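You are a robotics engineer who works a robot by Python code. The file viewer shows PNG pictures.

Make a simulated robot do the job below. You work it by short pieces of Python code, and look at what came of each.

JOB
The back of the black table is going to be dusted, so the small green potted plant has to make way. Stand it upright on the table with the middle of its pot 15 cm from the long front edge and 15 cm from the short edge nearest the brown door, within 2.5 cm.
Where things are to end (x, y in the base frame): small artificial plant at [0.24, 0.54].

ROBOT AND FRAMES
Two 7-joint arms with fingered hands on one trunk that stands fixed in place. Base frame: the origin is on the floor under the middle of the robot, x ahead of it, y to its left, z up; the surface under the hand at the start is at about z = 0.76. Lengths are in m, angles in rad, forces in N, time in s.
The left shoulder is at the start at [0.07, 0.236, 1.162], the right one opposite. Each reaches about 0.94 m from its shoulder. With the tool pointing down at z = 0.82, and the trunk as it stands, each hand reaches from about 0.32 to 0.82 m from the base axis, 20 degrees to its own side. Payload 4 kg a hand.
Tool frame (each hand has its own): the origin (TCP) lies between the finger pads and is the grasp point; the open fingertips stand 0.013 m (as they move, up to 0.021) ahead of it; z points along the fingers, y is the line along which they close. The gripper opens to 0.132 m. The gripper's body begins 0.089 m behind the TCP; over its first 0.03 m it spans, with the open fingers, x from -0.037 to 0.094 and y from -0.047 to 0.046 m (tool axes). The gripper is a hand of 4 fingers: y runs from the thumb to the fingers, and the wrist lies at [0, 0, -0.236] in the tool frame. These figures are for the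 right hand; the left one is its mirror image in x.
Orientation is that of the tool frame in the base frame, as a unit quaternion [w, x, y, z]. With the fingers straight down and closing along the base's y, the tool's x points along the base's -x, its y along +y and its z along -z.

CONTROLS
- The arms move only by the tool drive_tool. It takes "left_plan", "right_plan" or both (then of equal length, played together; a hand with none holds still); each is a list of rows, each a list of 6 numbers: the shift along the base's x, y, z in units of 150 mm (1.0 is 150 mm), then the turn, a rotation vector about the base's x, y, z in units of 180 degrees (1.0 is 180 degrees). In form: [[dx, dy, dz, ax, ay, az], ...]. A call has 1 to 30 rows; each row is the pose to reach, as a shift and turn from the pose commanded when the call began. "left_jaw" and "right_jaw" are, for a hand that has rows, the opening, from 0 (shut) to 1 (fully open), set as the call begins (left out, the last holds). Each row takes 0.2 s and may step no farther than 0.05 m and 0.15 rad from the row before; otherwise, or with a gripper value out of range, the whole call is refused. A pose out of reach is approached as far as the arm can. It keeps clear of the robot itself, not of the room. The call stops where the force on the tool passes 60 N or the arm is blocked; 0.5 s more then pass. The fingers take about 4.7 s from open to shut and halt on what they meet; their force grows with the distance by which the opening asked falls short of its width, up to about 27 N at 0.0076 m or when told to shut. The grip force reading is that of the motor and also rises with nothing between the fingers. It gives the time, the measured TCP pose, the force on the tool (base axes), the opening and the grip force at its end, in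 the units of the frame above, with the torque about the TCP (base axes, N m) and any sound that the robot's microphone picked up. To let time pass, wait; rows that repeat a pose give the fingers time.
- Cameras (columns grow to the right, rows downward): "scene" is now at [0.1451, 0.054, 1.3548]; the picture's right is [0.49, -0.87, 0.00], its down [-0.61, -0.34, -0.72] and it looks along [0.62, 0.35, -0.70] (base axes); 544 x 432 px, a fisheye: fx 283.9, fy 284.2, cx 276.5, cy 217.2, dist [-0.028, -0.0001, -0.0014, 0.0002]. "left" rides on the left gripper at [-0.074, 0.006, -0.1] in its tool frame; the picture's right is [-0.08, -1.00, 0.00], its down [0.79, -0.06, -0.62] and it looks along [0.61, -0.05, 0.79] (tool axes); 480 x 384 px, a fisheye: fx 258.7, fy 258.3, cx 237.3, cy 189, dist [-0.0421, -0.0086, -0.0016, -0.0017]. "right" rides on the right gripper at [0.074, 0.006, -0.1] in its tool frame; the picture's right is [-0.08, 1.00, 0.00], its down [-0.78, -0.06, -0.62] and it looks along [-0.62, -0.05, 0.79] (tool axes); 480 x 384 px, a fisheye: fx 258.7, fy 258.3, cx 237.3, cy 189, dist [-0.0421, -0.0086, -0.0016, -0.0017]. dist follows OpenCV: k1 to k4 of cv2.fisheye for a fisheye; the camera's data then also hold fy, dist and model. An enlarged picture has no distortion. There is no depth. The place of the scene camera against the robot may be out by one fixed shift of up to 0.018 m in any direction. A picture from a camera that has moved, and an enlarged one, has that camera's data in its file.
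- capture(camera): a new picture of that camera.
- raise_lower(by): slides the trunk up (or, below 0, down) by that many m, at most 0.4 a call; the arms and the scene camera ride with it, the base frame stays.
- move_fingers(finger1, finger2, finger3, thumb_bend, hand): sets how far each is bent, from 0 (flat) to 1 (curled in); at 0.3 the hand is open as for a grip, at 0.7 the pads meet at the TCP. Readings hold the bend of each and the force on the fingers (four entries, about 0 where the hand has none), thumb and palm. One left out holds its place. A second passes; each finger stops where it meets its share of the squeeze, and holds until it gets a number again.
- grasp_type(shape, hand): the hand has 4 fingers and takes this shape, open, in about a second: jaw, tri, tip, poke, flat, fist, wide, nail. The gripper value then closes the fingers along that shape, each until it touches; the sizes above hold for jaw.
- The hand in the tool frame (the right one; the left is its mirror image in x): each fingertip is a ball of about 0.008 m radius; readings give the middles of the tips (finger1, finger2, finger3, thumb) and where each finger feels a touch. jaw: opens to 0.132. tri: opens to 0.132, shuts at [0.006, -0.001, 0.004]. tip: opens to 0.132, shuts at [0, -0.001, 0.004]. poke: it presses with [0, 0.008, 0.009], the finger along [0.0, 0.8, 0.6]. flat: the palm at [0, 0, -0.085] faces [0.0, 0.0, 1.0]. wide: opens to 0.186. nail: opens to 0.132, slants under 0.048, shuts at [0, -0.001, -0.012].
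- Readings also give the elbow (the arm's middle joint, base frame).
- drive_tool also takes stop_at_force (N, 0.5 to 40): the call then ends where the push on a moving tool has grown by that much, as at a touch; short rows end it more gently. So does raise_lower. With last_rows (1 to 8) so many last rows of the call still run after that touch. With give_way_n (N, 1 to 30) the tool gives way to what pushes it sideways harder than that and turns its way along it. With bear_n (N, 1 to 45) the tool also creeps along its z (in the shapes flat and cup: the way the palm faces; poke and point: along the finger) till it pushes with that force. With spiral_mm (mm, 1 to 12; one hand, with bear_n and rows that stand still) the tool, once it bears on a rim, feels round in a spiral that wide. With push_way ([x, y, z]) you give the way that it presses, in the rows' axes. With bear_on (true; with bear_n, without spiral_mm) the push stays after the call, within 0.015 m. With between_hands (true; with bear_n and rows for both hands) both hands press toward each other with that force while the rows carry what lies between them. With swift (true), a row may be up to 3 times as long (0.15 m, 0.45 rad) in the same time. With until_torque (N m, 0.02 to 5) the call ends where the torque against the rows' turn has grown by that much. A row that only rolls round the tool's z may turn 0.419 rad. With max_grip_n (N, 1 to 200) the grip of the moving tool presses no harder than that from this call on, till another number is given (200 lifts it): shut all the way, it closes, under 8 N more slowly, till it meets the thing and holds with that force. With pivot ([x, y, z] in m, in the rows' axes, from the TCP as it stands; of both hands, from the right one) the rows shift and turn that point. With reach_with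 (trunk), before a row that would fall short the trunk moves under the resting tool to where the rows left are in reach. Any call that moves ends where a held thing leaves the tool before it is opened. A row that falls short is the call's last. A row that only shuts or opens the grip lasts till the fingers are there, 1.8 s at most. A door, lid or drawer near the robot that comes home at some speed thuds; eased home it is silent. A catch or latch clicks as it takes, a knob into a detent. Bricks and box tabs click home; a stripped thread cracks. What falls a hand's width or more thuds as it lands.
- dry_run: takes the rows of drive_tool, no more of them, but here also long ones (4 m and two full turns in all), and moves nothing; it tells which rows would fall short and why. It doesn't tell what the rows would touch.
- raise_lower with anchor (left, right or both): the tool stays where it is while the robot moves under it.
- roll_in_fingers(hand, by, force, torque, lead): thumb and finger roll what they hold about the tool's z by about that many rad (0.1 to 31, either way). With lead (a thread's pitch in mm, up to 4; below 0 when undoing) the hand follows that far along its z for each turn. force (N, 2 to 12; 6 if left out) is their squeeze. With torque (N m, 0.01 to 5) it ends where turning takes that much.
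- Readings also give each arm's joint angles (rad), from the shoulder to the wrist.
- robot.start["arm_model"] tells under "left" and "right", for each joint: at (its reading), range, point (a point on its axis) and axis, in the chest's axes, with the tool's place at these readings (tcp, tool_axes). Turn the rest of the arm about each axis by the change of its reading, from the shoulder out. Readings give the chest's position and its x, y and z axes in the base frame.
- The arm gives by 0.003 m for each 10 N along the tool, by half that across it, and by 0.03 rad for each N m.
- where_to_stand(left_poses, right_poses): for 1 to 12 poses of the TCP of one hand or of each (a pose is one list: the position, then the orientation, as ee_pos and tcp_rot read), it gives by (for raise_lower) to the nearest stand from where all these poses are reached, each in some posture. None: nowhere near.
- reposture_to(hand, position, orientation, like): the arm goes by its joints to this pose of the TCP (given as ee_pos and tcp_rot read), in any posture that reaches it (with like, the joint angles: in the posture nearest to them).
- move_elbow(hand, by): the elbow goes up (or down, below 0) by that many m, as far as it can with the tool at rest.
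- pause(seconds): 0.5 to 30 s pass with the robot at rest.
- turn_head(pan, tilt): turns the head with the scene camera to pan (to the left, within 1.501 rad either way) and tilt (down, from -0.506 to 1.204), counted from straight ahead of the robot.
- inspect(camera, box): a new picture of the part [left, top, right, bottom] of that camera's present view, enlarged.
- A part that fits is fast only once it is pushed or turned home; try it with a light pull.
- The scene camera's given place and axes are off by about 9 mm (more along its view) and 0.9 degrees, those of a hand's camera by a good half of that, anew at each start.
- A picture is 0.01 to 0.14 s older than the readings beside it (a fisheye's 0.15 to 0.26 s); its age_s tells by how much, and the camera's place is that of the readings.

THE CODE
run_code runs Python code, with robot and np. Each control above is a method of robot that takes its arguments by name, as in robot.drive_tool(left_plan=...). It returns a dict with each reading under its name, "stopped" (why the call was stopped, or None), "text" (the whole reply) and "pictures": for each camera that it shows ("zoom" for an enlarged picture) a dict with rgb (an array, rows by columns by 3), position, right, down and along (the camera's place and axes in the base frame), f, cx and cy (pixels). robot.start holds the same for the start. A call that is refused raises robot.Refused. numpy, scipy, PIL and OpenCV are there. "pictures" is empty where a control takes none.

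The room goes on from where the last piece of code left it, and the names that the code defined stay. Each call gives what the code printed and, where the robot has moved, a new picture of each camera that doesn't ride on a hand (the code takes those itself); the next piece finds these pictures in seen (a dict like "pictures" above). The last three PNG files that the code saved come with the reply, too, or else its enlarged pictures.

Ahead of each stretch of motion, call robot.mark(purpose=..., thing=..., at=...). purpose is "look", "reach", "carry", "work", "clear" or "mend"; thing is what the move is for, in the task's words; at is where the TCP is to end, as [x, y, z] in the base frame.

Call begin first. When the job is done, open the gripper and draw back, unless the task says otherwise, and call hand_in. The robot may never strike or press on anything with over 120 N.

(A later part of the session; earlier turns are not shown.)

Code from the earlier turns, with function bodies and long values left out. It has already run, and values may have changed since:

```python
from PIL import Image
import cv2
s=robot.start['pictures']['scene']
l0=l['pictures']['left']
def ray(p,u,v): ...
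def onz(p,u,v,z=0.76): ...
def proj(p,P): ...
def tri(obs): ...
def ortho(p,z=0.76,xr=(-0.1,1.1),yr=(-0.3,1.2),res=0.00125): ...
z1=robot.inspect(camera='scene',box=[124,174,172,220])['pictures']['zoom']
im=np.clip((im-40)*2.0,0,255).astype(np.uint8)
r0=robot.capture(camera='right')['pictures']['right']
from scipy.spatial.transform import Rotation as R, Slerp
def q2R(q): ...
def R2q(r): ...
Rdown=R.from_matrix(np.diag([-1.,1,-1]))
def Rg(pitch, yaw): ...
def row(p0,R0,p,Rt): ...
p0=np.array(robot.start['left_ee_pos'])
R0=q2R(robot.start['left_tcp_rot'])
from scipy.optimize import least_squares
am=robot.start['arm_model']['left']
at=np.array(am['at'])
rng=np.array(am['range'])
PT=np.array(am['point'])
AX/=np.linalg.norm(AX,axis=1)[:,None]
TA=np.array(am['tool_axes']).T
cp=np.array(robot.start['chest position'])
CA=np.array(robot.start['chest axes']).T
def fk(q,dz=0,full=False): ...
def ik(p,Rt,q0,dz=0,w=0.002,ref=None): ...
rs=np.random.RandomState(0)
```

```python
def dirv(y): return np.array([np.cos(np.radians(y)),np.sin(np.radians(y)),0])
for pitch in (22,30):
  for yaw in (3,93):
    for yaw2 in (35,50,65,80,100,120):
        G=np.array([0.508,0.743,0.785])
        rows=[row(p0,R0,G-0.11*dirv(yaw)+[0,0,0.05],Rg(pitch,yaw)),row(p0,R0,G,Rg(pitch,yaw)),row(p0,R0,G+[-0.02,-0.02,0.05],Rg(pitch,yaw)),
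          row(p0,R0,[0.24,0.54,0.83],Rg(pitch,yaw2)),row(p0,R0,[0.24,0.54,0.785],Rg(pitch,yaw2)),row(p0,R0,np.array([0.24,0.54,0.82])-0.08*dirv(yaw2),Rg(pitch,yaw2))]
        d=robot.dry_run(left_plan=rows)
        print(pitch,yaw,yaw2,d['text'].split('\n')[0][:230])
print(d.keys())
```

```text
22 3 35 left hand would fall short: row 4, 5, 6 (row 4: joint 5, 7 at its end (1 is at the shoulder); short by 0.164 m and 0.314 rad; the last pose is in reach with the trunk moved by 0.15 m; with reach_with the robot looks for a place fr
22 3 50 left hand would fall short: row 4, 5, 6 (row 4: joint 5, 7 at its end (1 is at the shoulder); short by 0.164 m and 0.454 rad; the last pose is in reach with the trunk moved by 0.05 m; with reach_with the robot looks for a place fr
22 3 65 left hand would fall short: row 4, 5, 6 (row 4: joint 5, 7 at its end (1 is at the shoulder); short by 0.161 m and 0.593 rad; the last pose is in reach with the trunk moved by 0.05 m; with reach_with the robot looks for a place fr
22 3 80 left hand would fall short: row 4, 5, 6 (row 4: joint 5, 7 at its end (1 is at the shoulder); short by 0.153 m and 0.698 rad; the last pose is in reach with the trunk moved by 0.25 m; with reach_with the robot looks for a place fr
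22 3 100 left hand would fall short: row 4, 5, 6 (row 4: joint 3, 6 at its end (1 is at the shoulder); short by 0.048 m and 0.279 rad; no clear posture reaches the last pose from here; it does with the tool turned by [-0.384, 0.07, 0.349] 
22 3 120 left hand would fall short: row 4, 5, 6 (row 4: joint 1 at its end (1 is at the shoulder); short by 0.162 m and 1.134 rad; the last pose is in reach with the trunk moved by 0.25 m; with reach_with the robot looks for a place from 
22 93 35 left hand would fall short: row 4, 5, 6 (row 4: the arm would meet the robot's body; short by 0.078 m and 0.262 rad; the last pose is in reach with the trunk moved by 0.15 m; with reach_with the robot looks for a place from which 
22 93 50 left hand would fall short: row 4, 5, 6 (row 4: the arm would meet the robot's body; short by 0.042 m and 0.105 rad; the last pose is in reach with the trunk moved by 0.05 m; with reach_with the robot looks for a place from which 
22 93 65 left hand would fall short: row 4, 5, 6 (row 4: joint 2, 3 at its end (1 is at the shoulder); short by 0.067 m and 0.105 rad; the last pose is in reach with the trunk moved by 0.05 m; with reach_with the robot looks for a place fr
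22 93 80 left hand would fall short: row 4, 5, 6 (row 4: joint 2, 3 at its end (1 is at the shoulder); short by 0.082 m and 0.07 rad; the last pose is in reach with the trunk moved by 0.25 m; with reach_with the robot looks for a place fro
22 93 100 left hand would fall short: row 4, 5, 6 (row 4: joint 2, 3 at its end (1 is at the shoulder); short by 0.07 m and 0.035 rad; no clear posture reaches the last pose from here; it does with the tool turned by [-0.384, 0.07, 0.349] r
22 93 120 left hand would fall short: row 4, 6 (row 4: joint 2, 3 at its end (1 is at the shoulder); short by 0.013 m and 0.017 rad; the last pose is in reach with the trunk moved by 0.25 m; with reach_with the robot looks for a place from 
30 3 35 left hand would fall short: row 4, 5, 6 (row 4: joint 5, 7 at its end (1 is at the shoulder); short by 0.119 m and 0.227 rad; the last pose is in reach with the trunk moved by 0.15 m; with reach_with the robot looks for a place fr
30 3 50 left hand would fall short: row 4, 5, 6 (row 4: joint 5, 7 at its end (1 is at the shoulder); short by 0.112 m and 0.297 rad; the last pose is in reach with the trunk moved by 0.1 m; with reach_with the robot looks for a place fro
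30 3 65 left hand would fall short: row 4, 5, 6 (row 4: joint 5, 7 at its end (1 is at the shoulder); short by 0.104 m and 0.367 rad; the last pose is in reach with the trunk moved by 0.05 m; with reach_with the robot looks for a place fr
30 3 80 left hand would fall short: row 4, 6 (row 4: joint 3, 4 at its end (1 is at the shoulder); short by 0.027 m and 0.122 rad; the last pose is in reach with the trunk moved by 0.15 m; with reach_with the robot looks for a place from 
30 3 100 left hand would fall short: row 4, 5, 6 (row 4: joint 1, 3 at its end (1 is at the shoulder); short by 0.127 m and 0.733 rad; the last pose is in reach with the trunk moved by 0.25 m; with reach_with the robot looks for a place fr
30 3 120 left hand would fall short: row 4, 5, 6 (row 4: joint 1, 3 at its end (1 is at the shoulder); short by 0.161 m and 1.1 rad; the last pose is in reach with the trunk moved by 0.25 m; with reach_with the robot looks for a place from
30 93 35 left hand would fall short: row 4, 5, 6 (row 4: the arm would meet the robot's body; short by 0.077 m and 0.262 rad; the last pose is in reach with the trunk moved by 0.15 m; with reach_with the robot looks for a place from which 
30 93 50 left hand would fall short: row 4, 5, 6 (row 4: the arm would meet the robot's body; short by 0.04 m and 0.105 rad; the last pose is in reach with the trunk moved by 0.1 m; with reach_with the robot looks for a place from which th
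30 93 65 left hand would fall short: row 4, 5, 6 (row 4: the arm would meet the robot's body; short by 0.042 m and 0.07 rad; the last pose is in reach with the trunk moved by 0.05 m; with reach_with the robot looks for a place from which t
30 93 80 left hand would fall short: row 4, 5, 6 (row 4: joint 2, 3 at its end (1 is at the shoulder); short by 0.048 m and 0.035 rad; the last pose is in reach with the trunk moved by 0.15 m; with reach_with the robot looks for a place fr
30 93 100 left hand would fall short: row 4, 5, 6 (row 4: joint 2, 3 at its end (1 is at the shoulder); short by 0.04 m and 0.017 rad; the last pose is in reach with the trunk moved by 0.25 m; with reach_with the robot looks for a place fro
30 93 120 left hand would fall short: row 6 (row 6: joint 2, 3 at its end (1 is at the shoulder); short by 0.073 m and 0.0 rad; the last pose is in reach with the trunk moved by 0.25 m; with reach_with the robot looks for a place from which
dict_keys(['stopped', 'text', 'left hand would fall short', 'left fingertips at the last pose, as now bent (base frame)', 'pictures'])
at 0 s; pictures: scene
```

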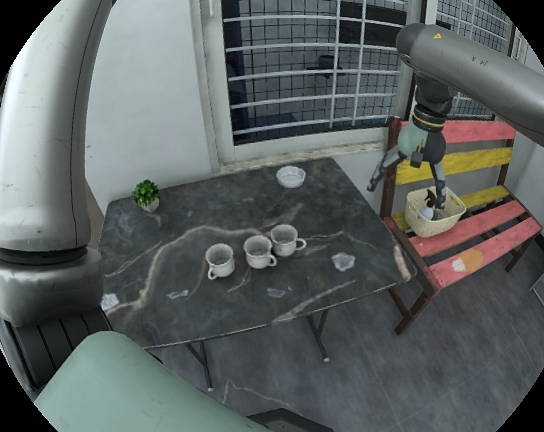

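```python
def skew(a): return np.array([[0,-a[2],a[1]],[a[2],0,-a[0]],[-a[1],a[0],0]])
KS=[skew(a) for a in AX]
def fkv(Q,dz=0):
    N=len(Q);Rm=np.tile(CA,(N,1,1));t=np.tile(cp+[0,0,dz],(N,1));pts=[];axs=[]
    for i in range(7):
        pts.append(Rm@PT[i]+t);axs.append(Rm@AX[i])
        d=(Q[:,i]-at[i])[:,None,None]
        Ri=np.eye(3)+np.sin(d)*KS[i]+(1-np.cos(d))*(KS[i]@KS[i])
        t=t+np.einsum('nij,nj->ni',Rm,PT[i]-Ri@PT[i]);Rm=Rm@Ri
    return Rm@np.array(am['tcp'])+t,Rm@TA,np.stack(pts,1),np.stack(axs,1)
def ikv(p,Rt,dz=0,N=300,Q=None,it=60):
    if Q is None: Q=rs.uniform(rng[:,0],rng[:,1],(N,7))
    Q=Q.copy()
    for k in range(it):
        a,b,pts,axs=fkv(Q,dz)
        e=np.c_[(p-a)*3,(Rt*R.from_matrix(b).inv()).as_rotvec()]
        J=np.concatenate([np.cross(axs,a[:,None]-pts)*3,axs],2).transpose(0,2,1)
        dq=(J.transpose(0,2,1)@np.linalg.solve(J@J.transpose(0,2,1)+1e-3*np.eye(6),e[...,None]))[...,0]
        dq/=np.maximum(1,np.abs(dq).max(1)/0.5)[:,None]
        Q=np.clip(Q+dq,rng[:,0],rng[:,1])
    ok=np.linalg.norm(e,axis=1)<2e-3
    return Q[ok],pts[ok]
def marg(Q): return np.minimum(Q-rng[:,0],rng[:,1]-Q).min(1)
def show(name,p,Rt,dz):
    Q,pts=ikv(np.array(p),Rt,dz)
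    print(name,dz,len(Q))
    for lo,hi in [(-3.1,-1.5),(-1.5,1.0),(1.0,3.1)]:
        m=(Q[:,6]>lo)&(Q[:,6]<=hi)
        if m.any():
            i=np.argmax(np.where(m,marg(Q),-1));print('     m%.2f'%marg(Q)[i],Q[i].round(2),'elbow',pts[i,3].round(2))
for dz in (-0.1,0,0.1,0.18):
    show('grasp3',[0.508,0.743,0.785],Rg(24,3),dz)
    show('grasp93',[0.508,0.743,0.785],Rg(24,93),dz)
    for y2 in (-30,3,30,60):
        show('place%d'%y2,[0.24,0.54,0.785],Rg(24,y2),dz)
```

```text
grasp3 -0.1 177
     m0.45 [-0.64  1.94 -0.78  1.32  0.95  0.02 -2.55] elbow [0.15 0.57 1.13]
     m0.28 [ 1.11  0.33  1.76  1.43 -0.08 -1.72 -0.07] elbow [0.35 0.38 0.92]
     m0.57 [-0.46  0.98  0.82  1.36 -0.77  0.13  2.43] elbow [0.01 0.54 0.9 ]
grasp93 -0.1 186
     m0.31 [ 0.4   1.06 -0.35  1.45 -0.44 -1.7  -2.69] elbow [0.17 0.53 0.91]
     m0.37 [ 0.85 -0.03  0.89  1.35  1.   -0.09  0.89] elbow [0.34 0.25 0.85]
     m0.32 [ 0.75  0.06  0.69  1.31  1.15 -0.23  1.01] elbow [0.32 0.28 0.83]
place-30 -0.1 72
     m0.28 [ 0.97  2.28 -2.11  1.93  0.46  0.88  2.7 ] elbow [-0.11  0.52  1.17]
place3 -0.1 62
     m0.26 [-0.83  0.07  1.46  2.26 -1.17  0.2   2.37] elbow [-0.18  0.29  0.83]
place30 -0.1 0
place60 -0.1 0
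grasp3 0 161
     m0.23 [ 1.14  0.61  1.94  0.97  1.24 -1.37 -1.52] elbow [0.31 0.46 1.04]
     m0.49 [ 0.91  0.44  2.05  1.09 -0.94 -1.52  0.53] elbow [0.3  0.41 0.97]
     m0.70 [-0.26  0.87  0.67  1.14 -0.76  0.18  2.17] elbow [0.04 0.51 0.95]
grasp93 0 197
     m0.51 [ 0.69  1.02 -0.83  1.14 -0.91 -1.5  -2.01] elbow [0.21 0.52 1.02]
     m0.37 [ 1.4  -0.02  2.2   1.26 -0.21  0.3   0.13] elbow [0.41 0.25 1.08]
     m0.46 [ 0.69  0.06  0.78  1.11  1.01 -0.11  1.24] elbow [0.31 0.28 0.91]
place-30 0 63
     m0.20 [ 1.53  2.29 -2.37  1.76 -0.06  0.88  2.33] elbow [-0.14  0.51  1.15]
place3 0 59
     m0.33 [-0.75 -0.    1.29  2.03 -1.13  0.15  2.05] elbow [-0.16  0.26  0.9 ]
place30 0 44
     m0.19 [-0.96 -0.19  0.89  2.3  -0.4  -0.16  2.15] elbow [-0.2   0.19  0.95]
place60 0 140
     m0.03 [ 1.28  0.17  2.5   2.38  1.42 -1.98 -1.8 ] elbow [0.39 0.31 1.04]
     m0.10 [ 1.24  1.54 -2.41  2.4  -0.8  -1.91 -1.39] elbow [0.09 0.58 1.13]
     m0.13 [-0.95  0.31  0.02  2.39  1.16 -0.55  1.81] elbow [-0.18  0.34  0.95]
grasp3 0.1 190
     m0.46 [ 0.61  1.14 -2.11  0.58  0.98  0.1  -2.49] elbow [0.15 0.54 1.11]
     m0.56 [ 0.61  0.51  2.01  0.66 -0.87 -1.16  0.46] elbow [0.22 0.43 1.02]
     m0.79 [-0.13  0.91  0.24  0.83 -0.48  0.45  2.19] elbow [0.07 0.51 1.05]
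grasp93 0.1 197
     m0.74 [ 0.82  0.87 -1.27  0.82 -0.7  -1.26 -1.94] elbow [0.26 0.48 1.1 ]
     m0.47 [ 1.04  0.76 -1.75  0.66 -0.99 -0.98 -1.49] elbow [0.3  0.45 1.12]
     m0.54 [0.71 0.13 0.88 0.71 0.91 0.1  1.49] elbow [0.31 0.31 1.02]
place-30 0.1 45
     m0.28 [-0.85  0.61  0.81  1.32 -1.19  0.67  1.53] elbow [-0.12  0.45  1.07]
place3 0.1 59
     m0.42 [-0.73  0.02  1.1   1.75 -1.    0.21  1.79] elbow [-0.15  0.27  0.99]
place30 0.1 44
     m0.20 [-0.83 -0.2   0.81  2.01 -0.35 -0.01  1.94] elbow [-0.17  0.19  1.01]
place60 0.1 87
     m0.13 [ 0.88  1.24 -2.26  2.09 -0.66 -1.88 -1.27] elbow [0.16 0.56 1.16]
     m0.32 [-0.83 -0.    0.19  2.08  0.77 -0.31  1.92] elbow [-0.17  0.24  1.01]
grasp3 0.18 0
grasp93 0.18 166
     m0.27 [ 0.7   0.57 -1.13  0.3  -0.01 -1.06 -2.54] elbow [0.28 0.4  1.12]
     m0.27 [ 0.84  0.28  1.99  0.3  -0.03  0.76  0.56] elbow [0.3  0.36 1.12]
place-30 0.18 86
     m0.43 [-0.72  0.74  0.44  1.02 -0.99  0.87  1.45] elbow [-0.07  0.48  1.14]
place3 0.18 58
     m0.45 [-0.7   0.11  0.92  1.47 -0.86  0.34  1.64] elbow [-0.14  0.3   1.07]
place30 0.18 85
     m0.34 [-0.81 -0.06  0.62  1.75 -0.13  0.16  1.92] elbow [-0.17  0.23  1.08]
place60 0.18 134
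     m0.01 [ 0.91  0.96 -2.56  1.83 -0.1  -1.77 -1.5 ] elbow [0.22 0.51 1.19]
     m0.20 [ 0.67  1.04 -2.11  1.79 -0.74 -1.8  -1.11] elbow [0.18 0.52 1.18]
     m0.42 [-0.73  0.03  0.15  1.79  0.78 -0.18  2.05] elbow [-0.14  0.25  1.06]
at 0 s; pictures: none, as the robot has not moved
```

```python
nw=np.array([0.68,0.733,0]);dw=0.992
for P1,R1 in [([0.36,0.73,0.87],Rg(24,3)),([0.33,0.72,0.90],Rg(24,3))]:
    Q,pts=ikv(np.array(P1),R1,0,N=600)
    m=Q[:,6]>1.0
    i=np.argmax(np.where(m,marg(Q),-1));q1=Q[i];print(P1,q1.round(2),marg(Q)[i],pts[i,3])
    T=np.linspace(0,1,13)[:,None]
    a,b,pp,_=fkv(at*(1-T)+q1*T)
    for k in range(len(T)):
        L=np.array(P1)-p0;u=np.clip((a[k]-p0)@L/(L@L),0,1)
        print(k,'tcp',a[k].round(2),'z',b[k][:,2].round(2),'elb',pp[k,3].round(2),'j5',pp[k,4].round(2),'wall %.2f'%(dw-a[k]@nw),'dev %.2f'%np.linalg.norm(a[k]-p0-u*L))
poses=[list(p)+R2q(Rg(24,3)) for p in ([0.36,0.73,0.87],[0.508,0.743,0.782],[0.235,0.54,0.782],[0.14,0.54,0.83])]
print(robot.where_to_stand(left_poses=poses)['text'])
```

```text
[0.36, 0.73, 0.87] [-0.71  0.69  1.22  1.55 -1.    0.2   2.29] 0.44589977839322836 [-0.0841  0.4793  0.9656]
0 tcp [0.2  0.63 1.14] z [ 0.  0. -1.] elb [0.27 0.34 1.43] j5 [0.15 0.6  1.43] wall 0.39 dev 0.01
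1 tcp [0.16 0.68 1.11] z [-0.31  0.12 -0.94] elb [0.33 0.36 1.36] j5 [0.21 0.61 1.39] wall 0.38 dev 0.07
2 tcp [0.11 0.73 1.11] z [-0.6   0.24 -0.77] elb [0.37 0.37 1.29] j5 [0.25 0.62 1.35] wall 0.38 dev 0.14
3 tcp [0.07 0.77 1.14] z [-0.81  0.34 -0.47] elb [0.38 0.38 1.2 ] j5 [0.28 0.63 1.29] wall 0.38 dev 0.19
4 tcp [0.05 0.81 1.19] z [-0.9   0.42 -0.1 ] elb [0.38 0.39 1.12] j5 [0.3  0.64 1.23] wall 0.37 dev 0.24
5 tcp [0.06 0.83 1.25] z [-0.84  0.47  0.29] elb [0.35 0.4  1.04] j5 [0.3  0.65 1.17] wall 0.34 dev 0.26
6 tcp [0.12 0.84 1.3 ] z [-0.61  0.49  0.62] elb [0.3  0.42 0.98] j5 [0.28 0.66 1.12] wall 0.30 dev 0.28
7 tcp [0.2  0.84 1.32] z [-0.25  0.48  0.84] elb [0.25 0.43 0.93] j5 [0.26 0.67 1.08] wall 0.24 dev 0.28
8 tcp [0.29 0.84 1.3 ] z [0.17 0.44 0.88] elb [0.18 0.44 0.9 ] j5 [0.23 0.68 1.04] wall 0.18 dev 0.27
9 tcp [0.37 0.82 1.23] z [0.56 0.37 0.74] elb [0.1  0.45 0.89] j5 [0.19 0.68 1.02] wall 0.14 dev 0.26
10 tcp [0.42 0.79 1.12] z [0.86 0.28 0.43] elb [0.03 0.46 0.9 ] j5 [0.15 0.69 1.01] wall 0.12 dev 0.22
11 tcp [0.42 0.76 0.99] z [0.99 0.17 0.02] elb [-0.03  0.47  0.92] j5 [0.11 0.7  1.  ] wall 0.15 dev 0.13
12 tcp [0.36 0.73 0.87] z [ 0.91  0.05 -0.41] elb [-0.08  0.48  0.97] j5 [0.08 0.7  1.01] wall 0.21 dev 0.00
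[0.33, 0.72, 0.9] [-0.77  0.64  1.34  1.65 -1.07  0.21  2.35] 0.3820561940785727 [-0.106   0.4686  0.971 ]
0 tcp [0.2  0.63 1.14] z [ 0.  0. -1.] elb [0.27 0.34 1.43] j5 [0.15 0.6  1.43] wall 0.39 dev 0.01
1 tcp [0.16 0.68 1.11] z [-0.31  0.12 -0.94] elb [0.33 0.36 1.36] j5 [0.21 0.61 1.39] wall 0.38 dev 0.07
2 tcp [0.11 0.73 1.1 ] z [-0.6   0.23 -0.77] elb [0.37 0.37 1.28] j5 [0.26 0.62 1.34] wall 0.39 dev 0.14
3 tcp [0.06 0.77 1.13] z [-0.82  0.32 -0.47] elb [0.39 0.38 1.2 ] j5 [0.28 0.63 1.28] wall 0.39 dev 0.19
4 tcp [0.04 0.8  1.18] z [-0.91  0.4  -0.1 ] elb [0.38 0.39 1.11] j5 [0.29 0.64 1.22] wall 0.38 dev 0.23
5 tcp [0.05 0.82 1.24] z [-0.85  0.45  0.29] elb [0.35 0.4  1.03] j5 [0.29 0.65 1.16] wall 0.36 dev 0.26
6 tcp [0.1  0.83 1.29] z [-0.62  0.47  0.63] elb [0.3  0.41 0.97] j5 [0.27 0.65 1.11] wall 0.32 dev 0.27
7 tcp [0.17 0.83 1.31] z [-0.26  0.46  0.85] elb [0.24 0.42 0.92] j5 [0.24 0.66 1.06] wall 0.27 dev 0.27
8 tcp [0.26 0.82 1.3 ] z [0.16 0.42 0.89] elb [0.16 0.43 0.89] j5 [0.2  0.67 1.04] wall 0.21 dev 0.25
9 tcp [0.34 0.81 1.24] z [0.56 0.35 0.75] elb [0.09 0.44 0.88] j5 [0.16 0.68 1.02] wall 0.17 dev 0.24
10 tcp [0.39 0.78 1.14] z [0.86 0.26 0.44] elb [0.01 0.45 0.89] j5 [0.12 0.68 1.02] wall 0.16 dev 0.20
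11 tcp [0.38 0.75 1.02] z [0.99 0.16 0.02] elb [-0.05  0.46  0.92] j5 [0.08 0.69 1.02] wall 0.18 dev 0.12
12 tcp [0.33 0.72 0.9 ] z [ 0.91  0.05 -0.41] elb [-0.11  0.47  0.97] j5 [0.05 0.69 1.04] wall 0.24 dev 0.00
by: -0.1
at 0 s; pictures: scene
```

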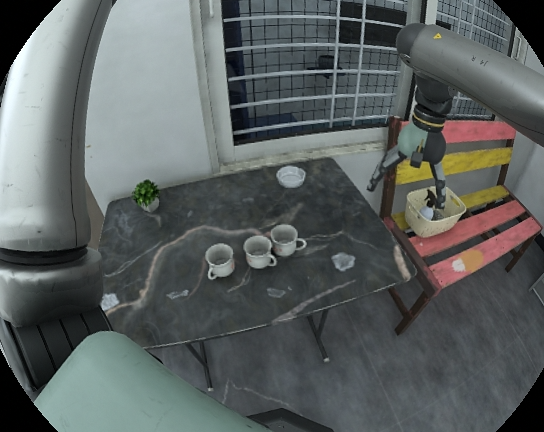

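```python
pitch=24
G=np.array([0.508,0.743,0.782])
for yaw,via in ((93,None),(3,([0.36,0.68,1.0],Rg(35,70))),(3,([0.38,0.72,0.93],Rg(20,60)))):
  for h in (0,0.06,0.11):
    for yaw2 in (3,25,45,65):
        H=np.array([0,0,h])
        rows=[] if via is None else [row(p0,R0,*via)]
        rows+=[row(p0,R0,G-0.11*dirv(yaw)+[0,0,0.06],Rg(pitch,yaw)),row(p0,R0,G,Rg(pitch,yaw)),row(p0,R0,G+[-0.01,-0.01,max(0.04-h,0)],Rg(pitch,yaw)),
          row(p0,R0,[0.24,0.54,0.81]-H,Rg(pitch,yaw2)),row(p0,R0,[0.24,0.54,0.78]-H,Rg(pitch,yaw2)),row(p0,R0,np.array([0.24,0.54,0.82])-H-0.07*dirv(yaw2),Rg(pitch,yaw2))]
        d=robot.dry_run(left_plan=rows)
        print(yaw,via is not None,h,yaw2,d['text'].split('\n')[0][:150])
```

```text
93 False 0 3 every row is in reach
93 False 0 25 left hand would fall short: row 4, 5, 6 (row 4: the arm would meet the robot's body; short by 0.093 m and 0.349 rad; the last pose is in reach with th
93 False 0 45 left hand would fall short: row 4, 5, 6 (row 4: the arm would meet the robot's body; short by 0.056 m and 0.14 rad; the last pose is in reach with the
93 False 0 65 left hand would fall short: row 4, 5, 6 (row 4: the arm would meet the robot's body; short by 0.067 m and 0.105 rad; the last pose is in reach with th
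93 False 0.06 3 every row is in reach
93 False 0.06 25 left hand would fall short: row 4, 5, 6 (row 4: the arm would meet the robot's body; short by 0.081 m and 0.314 rad; another posture of the arm reache
93 False 0.06 45 left hand would fall short: row 4, 5, 6 (row 4: the arm would meet the robot's body; short by 0.039 m and 0.105 rad; the last pose is in reach with th
93 False 0.06 65 left hand would fall short: row 4, 5, 6 (row 4: the arm would meet the robot's body; short by 0.069 m and 0.105 rad; another posture of the arm reache
93 False 0.11 3 every row is in reach
93 False 0.11 25 left hand would fall short: row 4, 5, 6 (row 4: the arm would meet the robot's body; short by 0.074 m and 0.279 rad; another posture of the arm reache
93 False 0.11 45 left hand would fall short: row 4, 5, 6 (row 4: the arm would meet the robot's body; short by 0.03 m and 0.07 rad; another posture of the arm reaches 
93 False 0.11 65 left hand would fall short: row 4, 5, 6 (row 4: the arm would meet the robot's body; short by 0.07 m and 0.105 rad; another posture of the arm reaches
3 True 0 3 left hand would fall short: row 5, 6, 7 (row 5: joint 5, 7 at its end (1 is at the shoulder); short by 0.144 m and 0.0 rad; another posture of the arm
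3 True 0 25 left hand would fall short: row 5, 6, 7 (row 5: joint 5, 7 at its end (1 is at the shoulder); short by 0.152 m and 0.192 rad; the last pose is in reac
3 True 0 45 left hand would fall short: row 5, 6, 7 (row 5: joint 5, 7 at its end (1 is at the shoulder); short by 0.156 m and 0.367 rad; the last pose is in reac
3 True 0 65 left hand would fall short: row 5, 6, 7 (row 5: joint 5, 7 at its end (1 is at the shoulder); short by 0.15 m and 0.524 rad; the last pose is in reach
3 True 0.06 3 left hand would fall short: row 5, 6, 7 (row 5: joint 5, 7 at its end (1 is at the shoulder); short by 0.141 m and 0.017 rad; another posture of the a
3 True 0.06 25 left hand would fall short: row 5, 6, 7 (row 5: joint 3, 5, 7 at its end (1 is at the shoulder); short by 0.153 m and 0.192 rad; another posture of th
3 True 0.06 45 left hand would fall short: row 5, 6, 7 (row 5: joint 3, 7 at its end (1 is at the shoulder); short by 0.16 m and 0.384 rad; the last pose is in reach
3 True 0.06 65 left hand would fall short: row 5, 6, 7 (row 5: joint 3, 7 at its end (1 is at the shoulder); short by 0.163 m and 0.576 rad; another posture of the a
3 True 0.11 3 left hand would fall short: row 5, 6, 7 (row 5: joint 3, 7 at its end (1 is at the shoulder); short by 0.174 m and 0.0 rad; another posture of the arm
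3 True 0.11 25 left hand would fall short: row 5, 6, 7 (row 5: joint 3, 7 at its end (1 is at the shoulder); short by 0.18 m and 0.209 rad; another posture of the ar
3 True 0.11 45 left hand would fall short: row 5, 6, 7 (row 5: joint 3, 7 at its end (1 is at the shoulder); short by 0.187 m and 0.419 rad; another posture of the a
3 True 0.11 65 left hand would fall short: row 5, 6, 7 (row 5: joint 3, 7 at its end (1 is at the shoulder); short by 0.189 m and 0.646 rad; another posture of the a
3 True 0 3 left hand would fall short: row 5, 6, 7 (row 5: joint 6 at its end (1 is at the shoulder); short by 0.183 m and 0.0 rad; another posture of the arm re
3 True 0 25 left hand would fall short: row 5, 6, 7 (row 5: joint 6 at its end (1 is at the shoulder); short by 0.1 m and 0.122 rad; the last pose is in reach wit
3 True 0 45 left hand would fall short: row 7 (row 7: joint 3, 6 at its end (1 is at the shoulder); short by 0.068 m and 0.0 rad; the last pose is in reach with t
3 True 0 65 left hand would fall short: row 6, 7 (row 6: joint 3, 5, 6 at its end (1 is at the shoulder); short by 0.007 m and 0.0 rad; the last pose is in reach 
3 True 0.06 3 left hand would fall short: row 5, 6, 7 (row 5: joint 6 at its end (1 is at the shoulder); short by 0.15 m and 0.0 rad; another posture of the arm rea
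3 True 0.06 25 left hand would fall short: row 5, 6, 7 (row 5: joint 6 at its end (1 is at the shoulder); short by 0.062 m and 0.07 rad; another posture of the arm r
3 True 0.06 45 left hand would fall short: row 7 (row 7: joint 3, 6 at its end (1 is at the shoulder); short by 0.077 m and 0.0 rad; the last pose is in reach with t
3 True 0.06 65 left hand would fall short: row 5, 6, 7 (row 5: joint 3, 5 at its end (1 is at the shoulder); short by 0.029 m and 0.105 rad; another posture of the a
3 True 0.11 3 left hand would fall short: row 5, 6, 7 (row 5: joint 6 at its end (1 is at the shoulder); short by 0.132 m and 0.0 rad; another posture of the arm re
3 True 0.11 25 left hand would fall short: row 5, 6, 7 (row 5: joint 3, 6 at its end (1 is at the shoulder); short by 0.03 m and 0.035 rad; another posture of the ar
3 True 0.11 45 left hand would fall short: row 6, 7 (row 6: joint 3, 6 at its end (1 is at the shoulder); short by 0.031 m and 0.017 rad; another posture of the arm 
3 True 0.11 65 left hand would fall short: row 5, 6, 7 (row 5: joint 3, 5 at its end (1 is at the shoulder); short by 0.073 m and 0.244 rad; another posture of the a
at 0 s; pictures: scene
```

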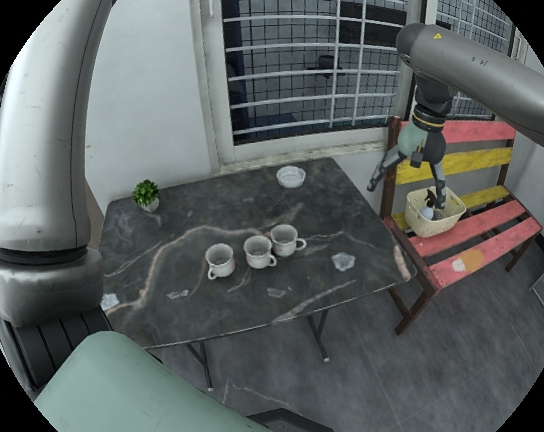

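```python
zc=robot.inspect(camera='scene',box=[195,205,315,300])['pictures']['zoom']
Image.fromarray(zc['rgb']).resize((1088,1088),Image.LANCZOS).save('zc.png')
amr=robot.start['arm_model']['right']
im=np.array(Image.fromarray(s['rgb']).resize((1360,1080),Image.LANCZOS))
for x in list(amr['point'])[3:]+[amr['tcp']]:
    u=proj(s,CA@np.array(x)+cp)*2.5+0.75
    cv2.circle(im,(int(u[0]),int(u[1])),5,(255,0,0),-1)
Rr=q2R(robot.start['right_tcp_rot']);pr=np.array(robot.start['right_ee_pos'])
for x in robot.start['right_fingertips']:
    u=proj(s,Rr.apply(x)+pr)*2.5+0.75
    cv2.circle(im,(int(u[0]),int(u[1])),4,(0,255,0),-1)
Image.fromarray(im[0:600,800:1360]).resize((1120,1200)).save('arm.png')
# table height: match ortho pictures of left and right cameras with the scene's
for z in (0.74,0.75,0.76,0.77):
    print(z,'left patch',onz(s,275/2.5,750/2.5,z)[:2],onz(l0,635/2.5,188/2.5,z)[:2],'right patch',onz(s,858/2.5,653/2.5,z)[:2],onz(r0,607/2,117/2,z)[:2],
     'small',onz(s,690/2.5,732/2.5,z)[:2],onz(l0,1073/2.5,20/2.5,z)[:2])
```

```text
0.74 left patch [0.1895 0.6006] [0.1694 0.5978] right patch [0.634  0.1198] [0.6126 0.1174] small [0.4595 0.2329] [0.4453 0.2138]
0.75 left patch [0.1888 0.5917] [0.1715 0.5987] right patch [0.6261 0.1187] [0.611 0.115] small [0.4543 0.23  ] [0.4419 0.2224]
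0.76 left patch [0.1881 0.5828] [0.1737 0.5995] right patch [0.6181 0.1176] [0.6094 0.1125] small [0.4492 0.2271] [0.4385 0.231 ]
0.77 left patch [0.1873 0.5739] [0.1759 0.6003] right patch [0.6102 0.1165] [0.6078 0.1101] small [0.4441 0.2242] [0.4351 0.2396]
at 0 s; pictures: zc.png, arm.png
```

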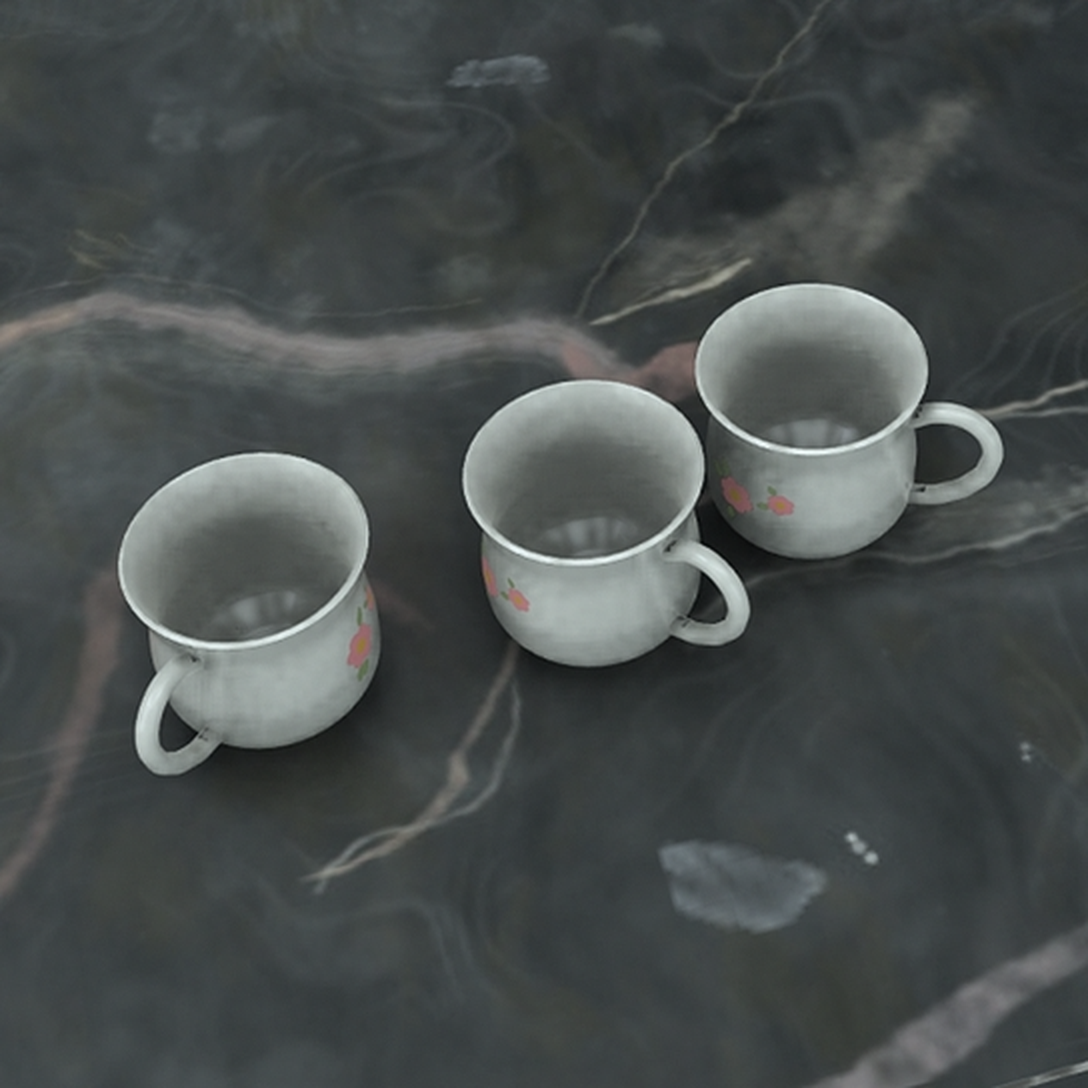

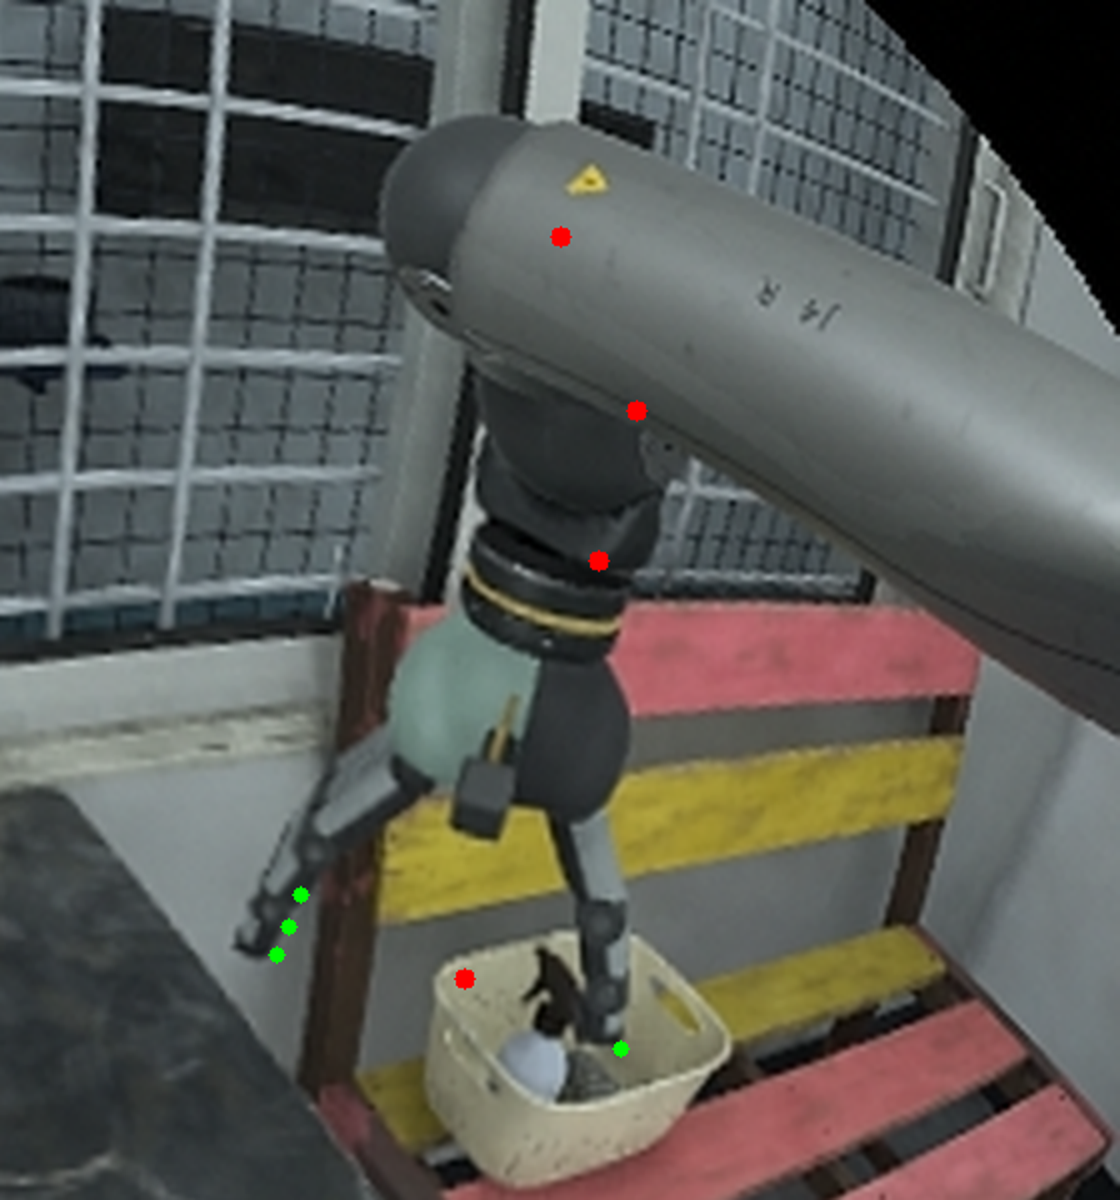

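```python
def ease(t): return t*t*(3-2*t)
def seg(pa,Ra,pb,Rb,n):
    rv=(Rb*Ra.inv()).as_rotvec()
    return [(np.array(pa)+(np.array(pb)-np.array(pa))*ease(t),R.from_rotvec(rv*ease(t))*Ra) for t in np.arange(1,n+1)/n]
P1=np.array([0.508,0.625,0.85]);R1=Rg(25,93)
rows=[row(p0,R0,p,r) for p,r in seg(p0,R0,P1,R1,22)]
rest=[row(p0,R0,G,R1),row(p0,R0,G+[-0.01,-0.01,0.045],R1),row(p0,R0,[0.24,0.54,0.81],Rg(25,3)),row(p0,R0,[0.24,0.54,0.78],Rg(25,3)),row(p0,R0,[0.16,0.54,0.83],Rg(25,3))]
d=robot.dry_run(left_plan=rows+rest);print(d['text'])
if d['text'].startswith('every row'):
    robot.mark(purpose='reach',thing='small green potted plant',at=[0.508,0.74,0.782])
    r=robot.grasp_type(shape='tri',hand='left')
    r=robot.drive_tool(left_plan=rows,left_jaw=0.85)
    print(r['text'])
    cur=(P1,R1);rd1=r
    l1=robot.capture(camera='left')['pictures']['left']
    Image.fromarray(l1['rgb']).resize((1200,960),Image.LANCZOS).save('l1.png')
```

```text
every row is in reach
left fingertips at the last pose, as now bent (base frame): [[0.17, 0.613, 0.85], [0.16, 0.612, 0.829], [0.15, 0.612, 0.808], [0.167, 0.462, 0.829]]
time_s: 6.3
left_ee_pos: [0.5076, 0.6229, 0.8513]
left_tcp_rot: [-0.37, 0.611, -0.582, -0.388]
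left_ft_force: [-0.3, 0.8, -0.6]
left_ft_torque: [-0.02, 0.02, 0.02]
left_grip_width: 0.1125
left_finger_force: 0.1
left_shape: tri
left_bend: [0.36, 0.36, 0.01, 0.37]
left_finger forces: [0.1, 0.0, 0.0, 0.1, 0.0, 0.0]
left_fingertips: [[-0.0236, 0.0641, 0.0052], [0.0006, 0.0642, 0.0054], [0.0234, 0.1021, -0.0117], [0.0004, -0.0658, 0.0045]]
left_joint angles: [1.614, -0.372, 2.222, 1.674, -0.169, 0.295, 0.171]
left_elbow: [0.406, 0.1347, 1.1564]
right_ee_pos: [0.6262, 0.0168, 1.0276]
right_tcp_rot: [-0.001, -0.001, 1.0, -0.001]
right_ft_force: [-0.9, -0.2, -0.4]
right_ft_torque: [-0.03, -0.01, 0.02]
right_grip_width: 0.1316
right_finger_force: 0.0
right_shape: jaw
right_bend: [0.3, 0.3, 0.3, 0.3]
right_finger forces: [0.0, 0.1, 0.1, 0.0, 0.0, 0.1]
right_fingertips: [[0.0228, 0.0734, 0.005], [0.0001, 0.0737, 0.0058], [-0.0235, 0.0741, 0.0052], [-0.0001, -0.075, 0.0042]]
right_joint angles: [2.1, -0.204, -2.157, 0.813, -1.466, 0.84, 0.901]
right_elbow: [0.3671, -0.1392, 1.3126]
left joints allow a turn about the tool's z of: [3.142, -2.967]
trunk travel left (down, up): [-0.641, 0.299]
chest position: [0.0052, 0.0006, 1.1611]
chest axes: [[1.0, 0.0, -0.0042], [0.0, 1.0, -0.001], [0.0042, 0.001, 1.0]]
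head pan, tilt: [0.513, 0.768]
at 6 s; pictures: scene, l1.png
```

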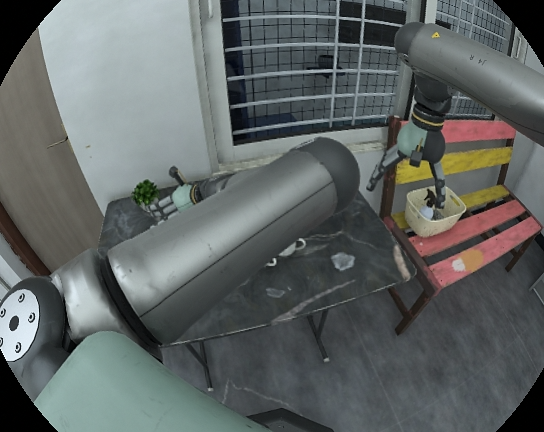

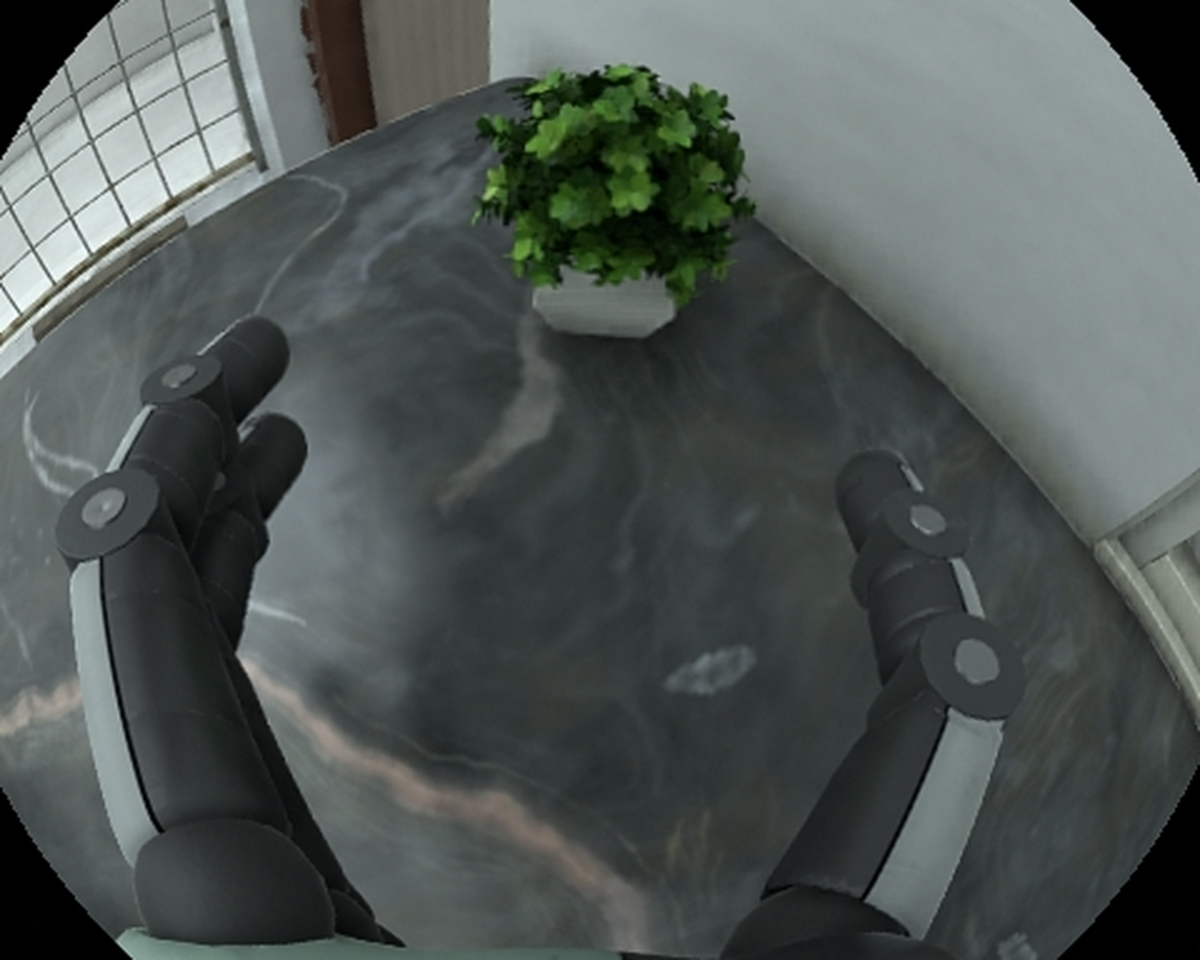

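```python
zl=robot.inspect(camera='left',box=[180,20,310,150])['pictures']['zoom']
print({k:v for k,v in zl.items() if k!='rgb'},zl['rgb'].shape)
Image.fromarray(zl['rgb']).resize((960,960),Image.LANCZOS).save('zl.png')
im=np.array(Image.fromarray(l1['rgb']).resize((1200,960),Image.LANCZOS))
Rl=q2R(rd1['left_tcp_rot']);pl=np.array(rd1['left_ee_pos'])
for x in rd1['left_fingertips']:
    X=Rl.apply(x)+pl
    u=proj(l1,X)*2.5+0.75
    cv2.circle(im,(int(u[0]),int(u[1])),int(0.008/np.linalg.norm(X-l1['position'])*258*2.5),(0,255,0),1)
Image.fromarray(im).save('l1m.png')
a=ortho(s,0.76,(0.15,0.75),(0.42,0.92),0.00085);b=ortho(l1,0.76,(0.15,0.75),(0.42,0.92),0.00085)
Image.fromarray(np.clip(np.hstack([a,b])*1.6,0,255).astype(np.uint8)).save('o2.png')
```

```text
{'position': array([0.5043, 0.564 , 0.9595]), 'right': array([0.9941, 0.0835, 0.0696]), 'down': array([ 0.106 , -0.8874, -0.4486]), 'along': array([ 0.0244,  0.4533, -0.8911]), 'f': 715.4, 'cx': 211.5, 'cy': 588.8, 'age_s': 0.167} (480, 480, 3)
at 6 s; pictures: zl.png, l1m.png, o2.png
```

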